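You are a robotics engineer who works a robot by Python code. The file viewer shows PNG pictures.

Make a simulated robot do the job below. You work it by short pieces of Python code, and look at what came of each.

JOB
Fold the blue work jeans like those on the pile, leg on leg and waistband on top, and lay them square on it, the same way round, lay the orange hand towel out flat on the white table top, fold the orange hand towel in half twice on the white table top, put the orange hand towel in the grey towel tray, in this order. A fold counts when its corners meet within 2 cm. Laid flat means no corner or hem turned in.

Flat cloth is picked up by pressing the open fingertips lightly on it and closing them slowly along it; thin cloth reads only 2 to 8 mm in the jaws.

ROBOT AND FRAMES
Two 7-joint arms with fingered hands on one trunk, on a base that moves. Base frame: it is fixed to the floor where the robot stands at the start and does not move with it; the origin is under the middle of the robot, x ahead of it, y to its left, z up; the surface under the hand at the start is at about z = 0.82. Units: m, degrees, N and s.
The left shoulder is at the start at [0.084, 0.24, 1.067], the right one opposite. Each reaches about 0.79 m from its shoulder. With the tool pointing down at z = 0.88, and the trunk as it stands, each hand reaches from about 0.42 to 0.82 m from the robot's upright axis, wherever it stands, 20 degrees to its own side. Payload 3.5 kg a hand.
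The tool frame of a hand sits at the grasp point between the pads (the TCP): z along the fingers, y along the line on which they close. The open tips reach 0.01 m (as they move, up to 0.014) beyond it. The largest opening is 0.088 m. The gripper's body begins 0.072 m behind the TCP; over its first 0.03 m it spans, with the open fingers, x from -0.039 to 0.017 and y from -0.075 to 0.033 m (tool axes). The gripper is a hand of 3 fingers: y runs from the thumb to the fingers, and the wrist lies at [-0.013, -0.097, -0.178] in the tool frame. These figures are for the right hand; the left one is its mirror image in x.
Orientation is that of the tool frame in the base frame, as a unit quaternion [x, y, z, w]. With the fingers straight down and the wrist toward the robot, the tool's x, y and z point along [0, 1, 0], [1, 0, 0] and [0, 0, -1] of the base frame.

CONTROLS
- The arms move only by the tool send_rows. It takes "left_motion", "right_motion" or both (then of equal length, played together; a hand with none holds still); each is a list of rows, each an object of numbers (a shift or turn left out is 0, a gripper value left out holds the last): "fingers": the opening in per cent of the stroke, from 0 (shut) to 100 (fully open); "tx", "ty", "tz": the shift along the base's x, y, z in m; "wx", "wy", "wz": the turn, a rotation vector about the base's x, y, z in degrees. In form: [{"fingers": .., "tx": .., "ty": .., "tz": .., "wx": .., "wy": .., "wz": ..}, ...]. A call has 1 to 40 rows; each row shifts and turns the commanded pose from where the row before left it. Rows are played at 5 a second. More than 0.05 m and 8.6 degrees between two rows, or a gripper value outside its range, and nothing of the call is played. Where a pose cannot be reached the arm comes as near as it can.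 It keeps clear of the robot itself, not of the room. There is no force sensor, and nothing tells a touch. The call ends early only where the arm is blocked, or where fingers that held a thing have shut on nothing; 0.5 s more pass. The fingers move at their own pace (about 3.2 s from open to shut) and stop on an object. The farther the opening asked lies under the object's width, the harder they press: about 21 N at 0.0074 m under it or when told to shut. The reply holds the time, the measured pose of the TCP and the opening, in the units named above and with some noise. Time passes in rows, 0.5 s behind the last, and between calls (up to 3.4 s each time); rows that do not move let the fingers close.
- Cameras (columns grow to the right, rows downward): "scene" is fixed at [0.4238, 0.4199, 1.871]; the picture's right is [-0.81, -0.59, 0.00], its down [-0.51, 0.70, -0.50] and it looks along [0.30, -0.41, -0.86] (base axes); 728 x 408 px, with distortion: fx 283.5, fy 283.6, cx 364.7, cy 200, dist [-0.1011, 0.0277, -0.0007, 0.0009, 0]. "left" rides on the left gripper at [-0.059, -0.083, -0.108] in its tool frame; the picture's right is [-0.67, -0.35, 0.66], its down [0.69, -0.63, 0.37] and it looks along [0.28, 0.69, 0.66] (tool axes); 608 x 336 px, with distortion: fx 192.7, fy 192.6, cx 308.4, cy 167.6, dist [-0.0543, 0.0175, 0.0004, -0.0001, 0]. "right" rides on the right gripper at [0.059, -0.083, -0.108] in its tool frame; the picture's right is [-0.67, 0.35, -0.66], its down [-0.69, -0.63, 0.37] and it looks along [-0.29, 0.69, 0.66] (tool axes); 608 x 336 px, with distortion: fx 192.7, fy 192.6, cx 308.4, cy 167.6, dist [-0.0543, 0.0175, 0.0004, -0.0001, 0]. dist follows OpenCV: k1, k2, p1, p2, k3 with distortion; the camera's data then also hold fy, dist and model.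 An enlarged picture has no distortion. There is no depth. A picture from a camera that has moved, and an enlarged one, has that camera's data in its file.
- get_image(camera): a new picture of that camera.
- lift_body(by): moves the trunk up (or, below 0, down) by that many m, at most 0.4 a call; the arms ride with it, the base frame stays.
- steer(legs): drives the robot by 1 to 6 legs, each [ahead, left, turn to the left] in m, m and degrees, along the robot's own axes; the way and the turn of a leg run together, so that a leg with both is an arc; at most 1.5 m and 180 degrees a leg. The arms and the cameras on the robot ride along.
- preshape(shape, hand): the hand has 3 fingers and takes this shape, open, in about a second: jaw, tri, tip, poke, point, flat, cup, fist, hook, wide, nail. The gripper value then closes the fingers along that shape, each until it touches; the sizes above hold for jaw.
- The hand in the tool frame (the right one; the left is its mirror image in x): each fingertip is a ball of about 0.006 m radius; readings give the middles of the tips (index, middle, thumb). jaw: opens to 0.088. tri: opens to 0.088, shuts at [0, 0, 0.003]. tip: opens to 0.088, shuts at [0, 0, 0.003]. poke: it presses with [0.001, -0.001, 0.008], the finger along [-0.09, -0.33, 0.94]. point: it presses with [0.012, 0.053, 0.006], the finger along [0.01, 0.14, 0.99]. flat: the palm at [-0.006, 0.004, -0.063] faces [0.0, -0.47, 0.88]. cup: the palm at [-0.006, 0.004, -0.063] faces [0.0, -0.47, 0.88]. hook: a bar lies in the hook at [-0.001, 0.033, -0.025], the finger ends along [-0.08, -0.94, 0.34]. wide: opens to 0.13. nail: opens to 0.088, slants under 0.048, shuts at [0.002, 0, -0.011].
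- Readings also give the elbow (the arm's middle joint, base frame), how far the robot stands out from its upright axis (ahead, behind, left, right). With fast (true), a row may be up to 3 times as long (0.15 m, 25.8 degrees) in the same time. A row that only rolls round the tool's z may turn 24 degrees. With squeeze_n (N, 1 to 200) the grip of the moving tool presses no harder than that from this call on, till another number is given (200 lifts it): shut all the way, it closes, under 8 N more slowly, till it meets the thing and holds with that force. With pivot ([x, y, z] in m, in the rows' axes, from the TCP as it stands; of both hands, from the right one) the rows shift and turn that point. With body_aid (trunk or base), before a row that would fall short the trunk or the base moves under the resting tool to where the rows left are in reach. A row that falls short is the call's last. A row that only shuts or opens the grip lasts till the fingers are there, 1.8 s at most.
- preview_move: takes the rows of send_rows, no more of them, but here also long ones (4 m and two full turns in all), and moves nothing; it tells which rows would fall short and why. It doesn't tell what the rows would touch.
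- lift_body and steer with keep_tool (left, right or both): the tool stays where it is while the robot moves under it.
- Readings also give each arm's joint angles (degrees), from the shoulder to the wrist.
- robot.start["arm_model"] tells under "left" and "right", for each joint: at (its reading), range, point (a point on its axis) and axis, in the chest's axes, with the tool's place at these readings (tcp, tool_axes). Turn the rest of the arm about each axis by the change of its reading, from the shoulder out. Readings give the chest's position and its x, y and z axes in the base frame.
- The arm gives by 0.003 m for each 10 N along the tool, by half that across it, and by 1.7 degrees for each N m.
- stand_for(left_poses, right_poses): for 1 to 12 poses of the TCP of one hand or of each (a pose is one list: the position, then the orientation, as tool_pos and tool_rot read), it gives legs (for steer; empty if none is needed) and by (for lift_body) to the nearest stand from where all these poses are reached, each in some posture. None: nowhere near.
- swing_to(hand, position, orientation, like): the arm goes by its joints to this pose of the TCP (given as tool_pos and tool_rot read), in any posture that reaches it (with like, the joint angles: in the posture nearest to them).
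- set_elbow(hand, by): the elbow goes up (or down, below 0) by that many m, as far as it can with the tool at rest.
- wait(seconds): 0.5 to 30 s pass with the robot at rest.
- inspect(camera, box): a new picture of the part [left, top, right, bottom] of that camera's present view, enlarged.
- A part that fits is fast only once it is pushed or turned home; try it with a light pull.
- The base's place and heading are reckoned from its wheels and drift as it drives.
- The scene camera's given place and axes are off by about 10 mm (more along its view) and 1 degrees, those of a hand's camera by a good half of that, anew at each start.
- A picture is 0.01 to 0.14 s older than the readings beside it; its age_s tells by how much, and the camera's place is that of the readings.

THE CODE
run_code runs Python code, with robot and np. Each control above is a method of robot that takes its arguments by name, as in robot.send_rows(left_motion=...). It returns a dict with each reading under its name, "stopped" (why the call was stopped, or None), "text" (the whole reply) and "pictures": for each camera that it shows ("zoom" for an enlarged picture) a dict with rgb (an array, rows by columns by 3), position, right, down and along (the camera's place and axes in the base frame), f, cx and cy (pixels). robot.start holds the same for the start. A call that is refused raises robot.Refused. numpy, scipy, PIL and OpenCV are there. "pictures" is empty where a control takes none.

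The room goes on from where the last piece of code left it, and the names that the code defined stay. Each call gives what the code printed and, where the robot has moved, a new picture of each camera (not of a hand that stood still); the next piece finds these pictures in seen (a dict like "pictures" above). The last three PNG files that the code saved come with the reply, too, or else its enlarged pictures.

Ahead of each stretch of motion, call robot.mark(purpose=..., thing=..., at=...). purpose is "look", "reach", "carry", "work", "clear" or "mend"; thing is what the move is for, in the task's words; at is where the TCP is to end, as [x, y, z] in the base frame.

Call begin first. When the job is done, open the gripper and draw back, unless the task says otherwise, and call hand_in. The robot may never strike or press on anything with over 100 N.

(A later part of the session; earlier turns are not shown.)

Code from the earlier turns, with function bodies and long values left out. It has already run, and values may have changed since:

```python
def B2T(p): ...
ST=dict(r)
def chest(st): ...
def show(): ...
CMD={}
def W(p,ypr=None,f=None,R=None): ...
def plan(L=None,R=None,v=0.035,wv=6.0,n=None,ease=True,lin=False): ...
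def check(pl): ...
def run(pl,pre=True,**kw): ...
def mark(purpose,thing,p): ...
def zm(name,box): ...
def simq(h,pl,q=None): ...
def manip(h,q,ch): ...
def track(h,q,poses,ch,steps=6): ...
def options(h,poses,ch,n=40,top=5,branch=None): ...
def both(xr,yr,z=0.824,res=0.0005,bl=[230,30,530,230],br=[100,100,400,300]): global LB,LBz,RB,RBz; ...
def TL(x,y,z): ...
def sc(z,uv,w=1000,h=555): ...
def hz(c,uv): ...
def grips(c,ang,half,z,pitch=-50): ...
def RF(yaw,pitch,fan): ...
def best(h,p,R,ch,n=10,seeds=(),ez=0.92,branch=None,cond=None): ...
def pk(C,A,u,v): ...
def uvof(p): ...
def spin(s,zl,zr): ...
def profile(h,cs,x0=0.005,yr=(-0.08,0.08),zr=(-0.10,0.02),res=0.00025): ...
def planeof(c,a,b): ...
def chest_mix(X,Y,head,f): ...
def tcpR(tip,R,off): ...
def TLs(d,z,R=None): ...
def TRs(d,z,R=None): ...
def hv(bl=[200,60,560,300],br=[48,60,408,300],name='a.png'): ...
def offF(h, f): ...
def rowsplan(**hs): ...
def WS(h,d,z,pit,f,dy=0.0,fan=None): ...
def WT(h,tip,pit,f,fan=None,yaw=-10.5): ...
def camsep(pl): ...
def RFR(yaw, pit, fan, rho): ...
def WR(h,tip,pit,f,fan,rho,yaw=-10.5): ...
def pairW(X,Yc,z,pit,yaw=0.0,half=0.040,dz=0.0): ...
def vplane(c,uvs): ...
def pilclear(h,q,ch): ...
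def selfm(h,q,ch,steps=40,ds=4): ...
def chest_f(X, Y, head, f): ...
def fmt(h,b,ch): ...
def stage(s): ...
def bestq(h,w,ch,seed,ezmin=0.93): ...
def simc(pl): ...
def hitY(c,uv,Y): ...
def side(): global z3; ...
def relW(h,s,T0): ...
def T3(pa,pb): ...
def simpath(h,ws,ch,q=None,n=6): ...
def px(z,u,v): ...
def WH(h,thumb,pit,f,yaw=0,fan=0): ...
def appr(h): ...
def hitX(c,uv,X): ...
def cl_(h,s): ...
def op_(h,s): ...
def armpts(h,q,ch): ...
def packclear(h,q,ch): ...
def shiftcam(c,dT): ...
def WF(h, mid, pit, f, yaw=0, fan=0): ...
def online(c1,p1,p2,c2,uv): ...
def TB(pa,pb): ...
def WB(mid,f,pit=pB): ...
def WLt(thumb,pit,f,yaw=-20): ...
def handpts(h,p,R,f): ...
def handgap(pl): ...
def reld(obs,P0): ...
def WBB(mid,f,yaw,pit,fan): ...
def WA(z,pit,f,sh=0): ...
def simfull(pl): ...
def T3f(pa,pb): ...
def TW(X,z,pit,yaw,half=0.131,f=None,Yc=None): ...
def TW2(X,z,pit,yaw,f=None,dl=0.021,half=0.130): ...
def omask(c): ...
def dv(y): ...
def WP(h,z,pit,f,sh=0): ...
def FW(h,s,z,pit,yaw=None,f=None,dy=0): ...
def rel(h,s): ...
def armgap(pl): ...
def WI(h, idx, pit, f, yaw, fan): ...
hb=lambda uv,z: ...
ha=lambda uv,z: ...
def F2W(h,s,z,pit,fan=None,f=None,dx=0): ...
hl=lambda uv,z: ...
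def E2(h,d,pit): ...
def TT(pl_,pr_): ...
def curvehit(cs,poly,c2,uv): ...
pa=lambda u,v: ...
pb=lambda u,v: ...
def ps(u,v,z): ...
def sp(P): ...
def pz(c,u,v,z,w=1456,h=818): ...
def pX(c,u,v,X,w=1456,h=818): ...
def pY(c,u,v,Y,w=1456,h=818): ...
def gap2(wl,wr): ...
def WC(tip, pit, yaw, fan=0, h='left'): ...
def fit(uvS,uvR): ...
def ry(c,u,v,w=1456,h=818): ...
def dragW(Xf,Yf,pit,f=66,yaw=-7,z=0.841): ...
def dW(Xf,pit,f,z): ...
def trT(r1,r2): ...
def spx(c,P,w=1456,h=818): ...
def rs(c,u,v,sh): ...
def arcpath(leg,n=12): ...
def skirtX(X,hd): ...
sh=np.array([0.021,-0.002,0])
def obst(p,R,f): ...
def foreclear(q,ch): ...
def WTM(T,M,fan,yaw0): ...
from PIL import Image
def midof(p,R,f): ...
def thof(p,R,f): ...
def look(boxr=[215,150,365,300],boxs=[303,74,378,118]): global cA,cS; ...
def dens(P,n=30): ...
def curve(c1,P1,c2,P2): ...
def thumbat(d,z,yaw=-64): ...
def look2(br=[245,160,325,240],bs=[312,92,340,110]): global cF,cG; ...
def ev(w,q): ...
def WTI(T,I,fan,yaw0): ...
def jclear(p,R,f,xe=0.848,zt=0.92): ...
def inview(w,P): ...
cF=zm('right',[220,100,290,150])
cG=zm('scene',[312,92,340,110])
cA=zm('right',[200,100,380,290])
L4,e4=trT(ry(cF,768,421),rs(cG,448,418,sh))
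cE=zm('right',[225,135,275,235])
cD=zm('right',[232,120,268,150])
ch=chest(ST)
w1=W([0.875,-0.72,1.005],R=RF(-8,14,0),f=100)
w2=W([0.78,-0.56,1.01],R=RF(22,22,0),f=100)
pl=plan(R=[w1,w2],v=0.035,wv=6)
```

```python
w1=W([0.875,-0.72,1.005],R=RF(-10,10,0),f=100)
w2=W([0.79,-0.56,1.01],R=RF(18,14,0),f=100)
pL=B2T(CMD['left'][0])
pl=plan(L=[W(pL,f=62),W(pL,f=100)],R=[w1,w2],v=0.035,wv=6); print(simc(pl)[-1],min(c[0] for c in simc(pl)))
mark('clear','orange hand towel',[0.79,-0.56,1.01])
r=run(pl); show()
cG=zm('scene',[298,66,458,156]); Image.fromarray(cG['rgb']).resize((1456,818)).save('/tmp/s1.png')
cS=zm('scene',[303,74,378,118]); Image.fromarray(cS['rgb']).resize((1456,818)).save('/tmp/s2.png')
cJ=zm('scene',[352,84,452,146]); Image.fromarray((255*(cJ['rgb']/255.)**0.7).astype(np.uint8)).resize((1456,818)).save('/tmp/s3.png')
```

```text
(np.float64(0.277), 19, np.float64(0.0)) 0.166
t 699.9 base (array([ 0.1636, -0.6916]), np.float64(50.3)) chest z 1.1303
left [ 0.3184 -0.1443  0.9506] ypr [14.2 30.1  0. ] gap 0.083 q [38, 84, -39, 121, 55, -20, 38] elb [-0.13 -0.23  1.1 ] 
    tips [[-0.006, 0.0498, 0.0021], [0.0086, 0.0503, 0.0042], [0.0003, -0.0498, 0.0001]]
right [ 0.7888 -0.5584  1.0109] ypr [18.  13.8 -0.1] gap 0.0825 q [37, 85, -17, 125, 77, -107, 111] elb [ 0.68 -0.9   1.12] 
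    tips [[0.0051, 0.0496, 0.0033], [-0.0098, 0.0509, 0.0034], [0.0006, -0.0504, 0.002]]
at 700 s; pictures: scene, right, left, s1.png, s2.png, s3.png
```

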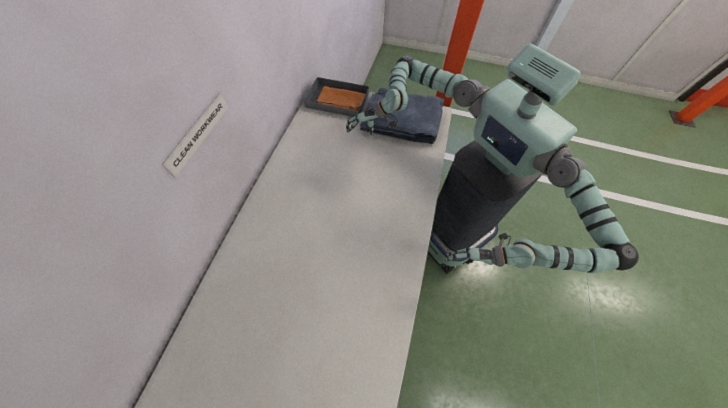

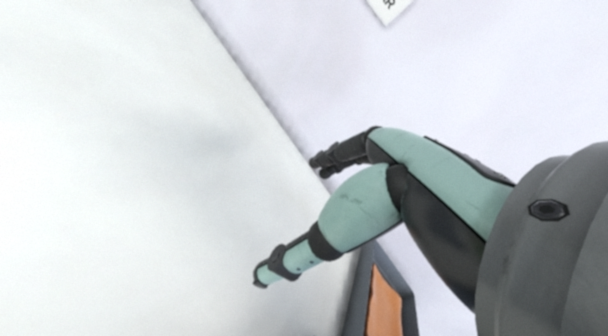

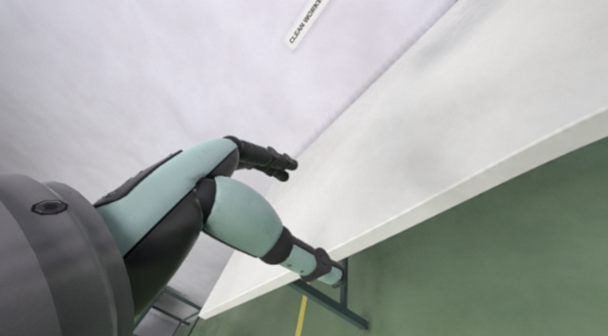

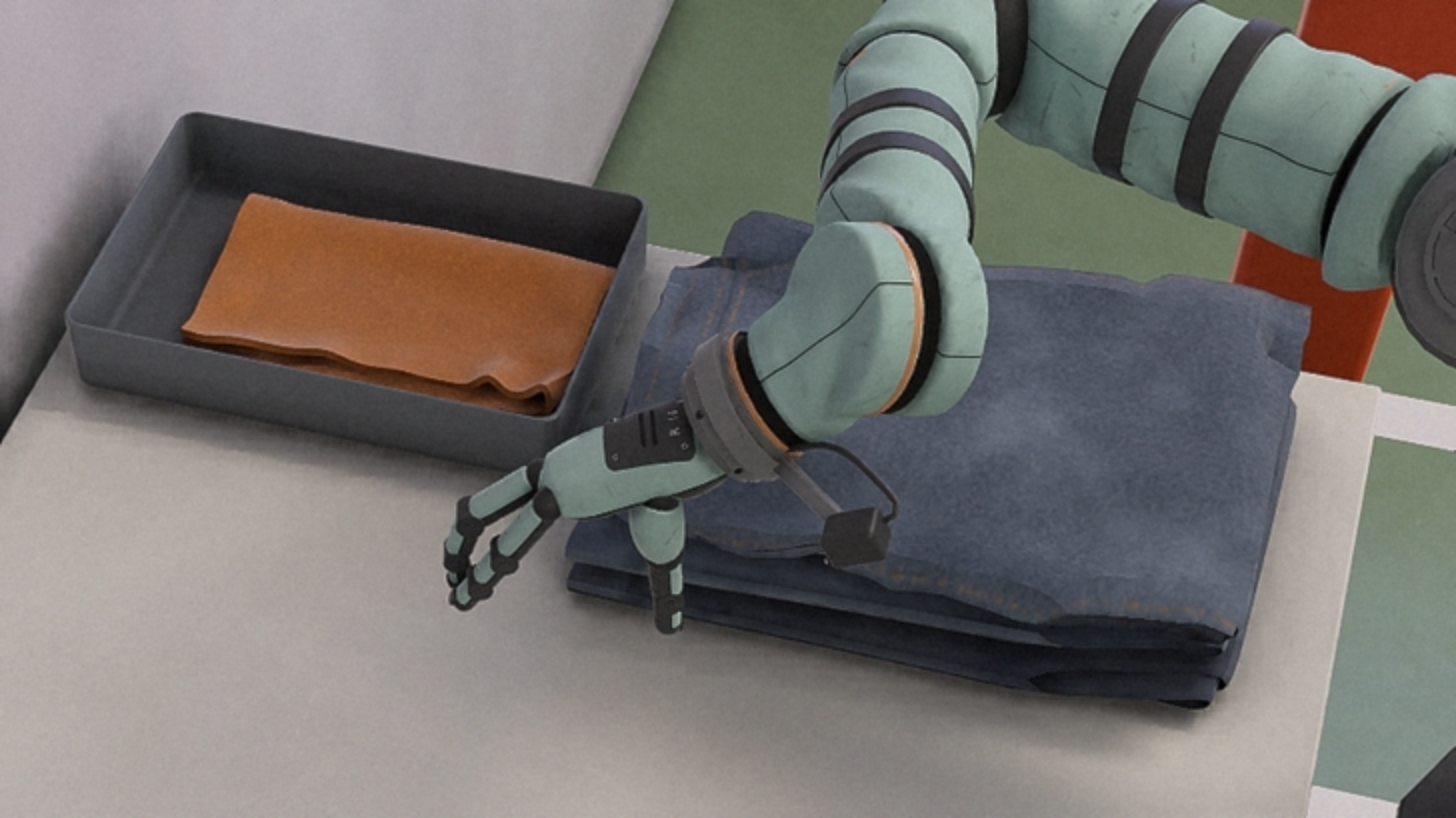

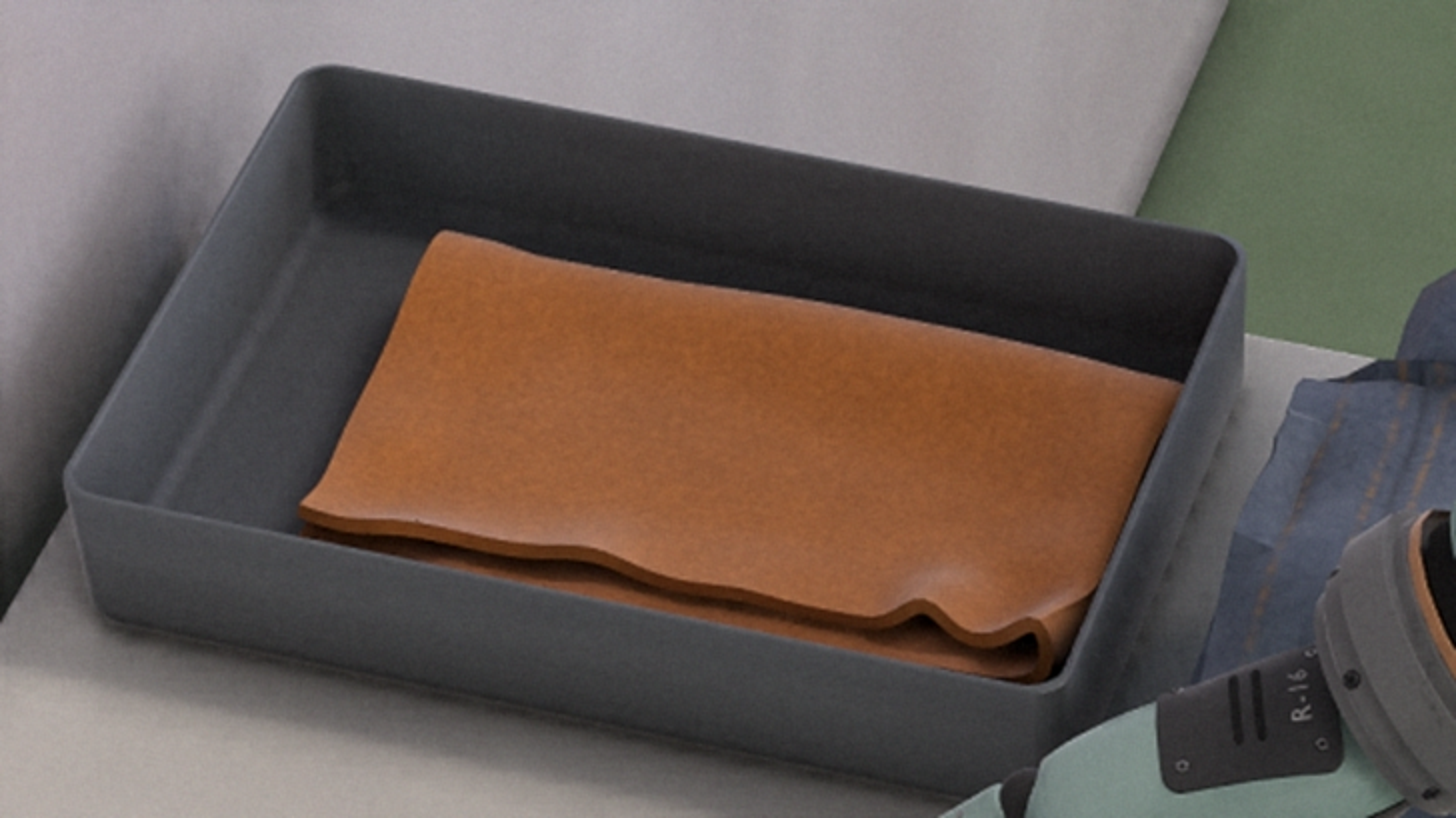

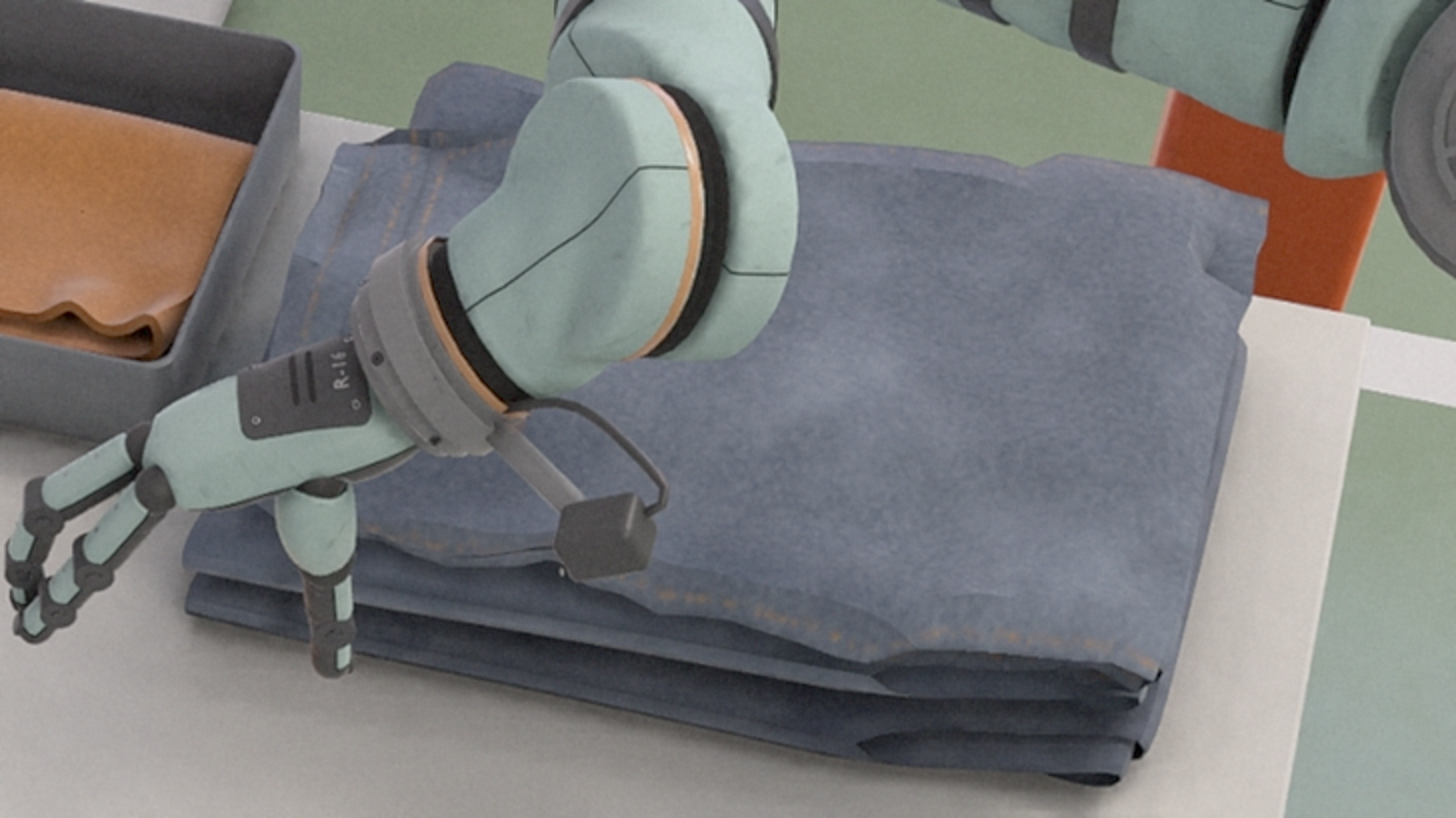

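```python
a=robot.start['pictures']['scene']['rgb']; b=robot.get_image(camera='scene')['pictures']['scene']['rgb']
bx=(296,68,456,152)
A=Image.fromarray(a).crop(bx).resize((960,504),Image.BICUBIC); B=Image.fromarray(b).crop(bx).resize((960,504),Image.BICUBIC)
I=Image.new('RGB',(960,1008)); I.paste(A,(0,0)); I.paste(B,(0,504)); I.save('/tmp/cmp.png')
I2=Image.new('RGB',(728,816)); I2.paste(Image.fromarray(a),(0,0)); I2.paste(Image.fromarray(b),(0,408)); I2.save('/tmp/cmp2.png')
```

```text
at 700 s; pictures: cmp.png, cmp2.png
```

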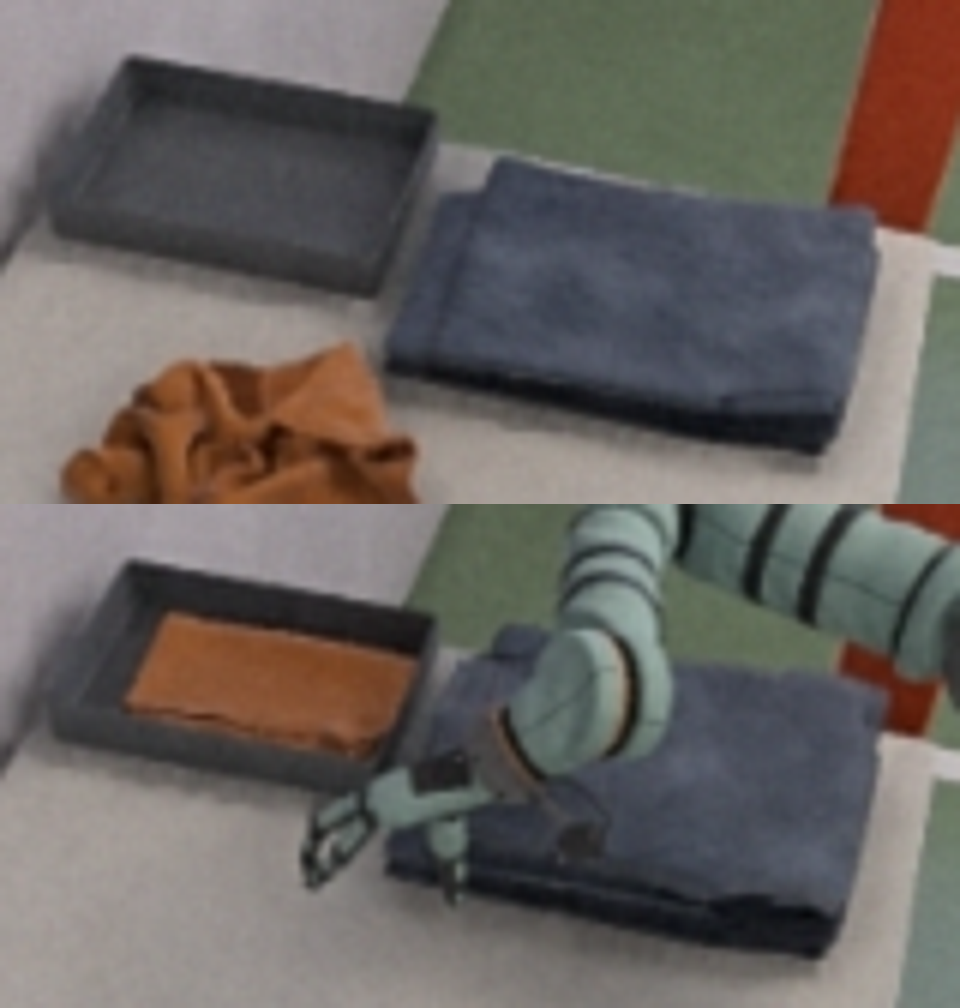

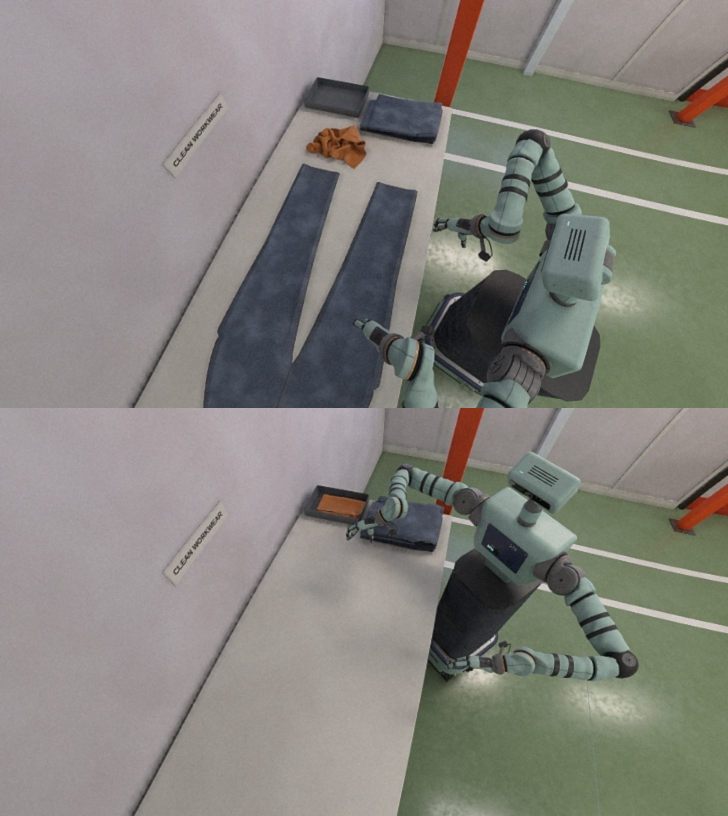

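Request:
hand_in()

```text
Handed in.
```

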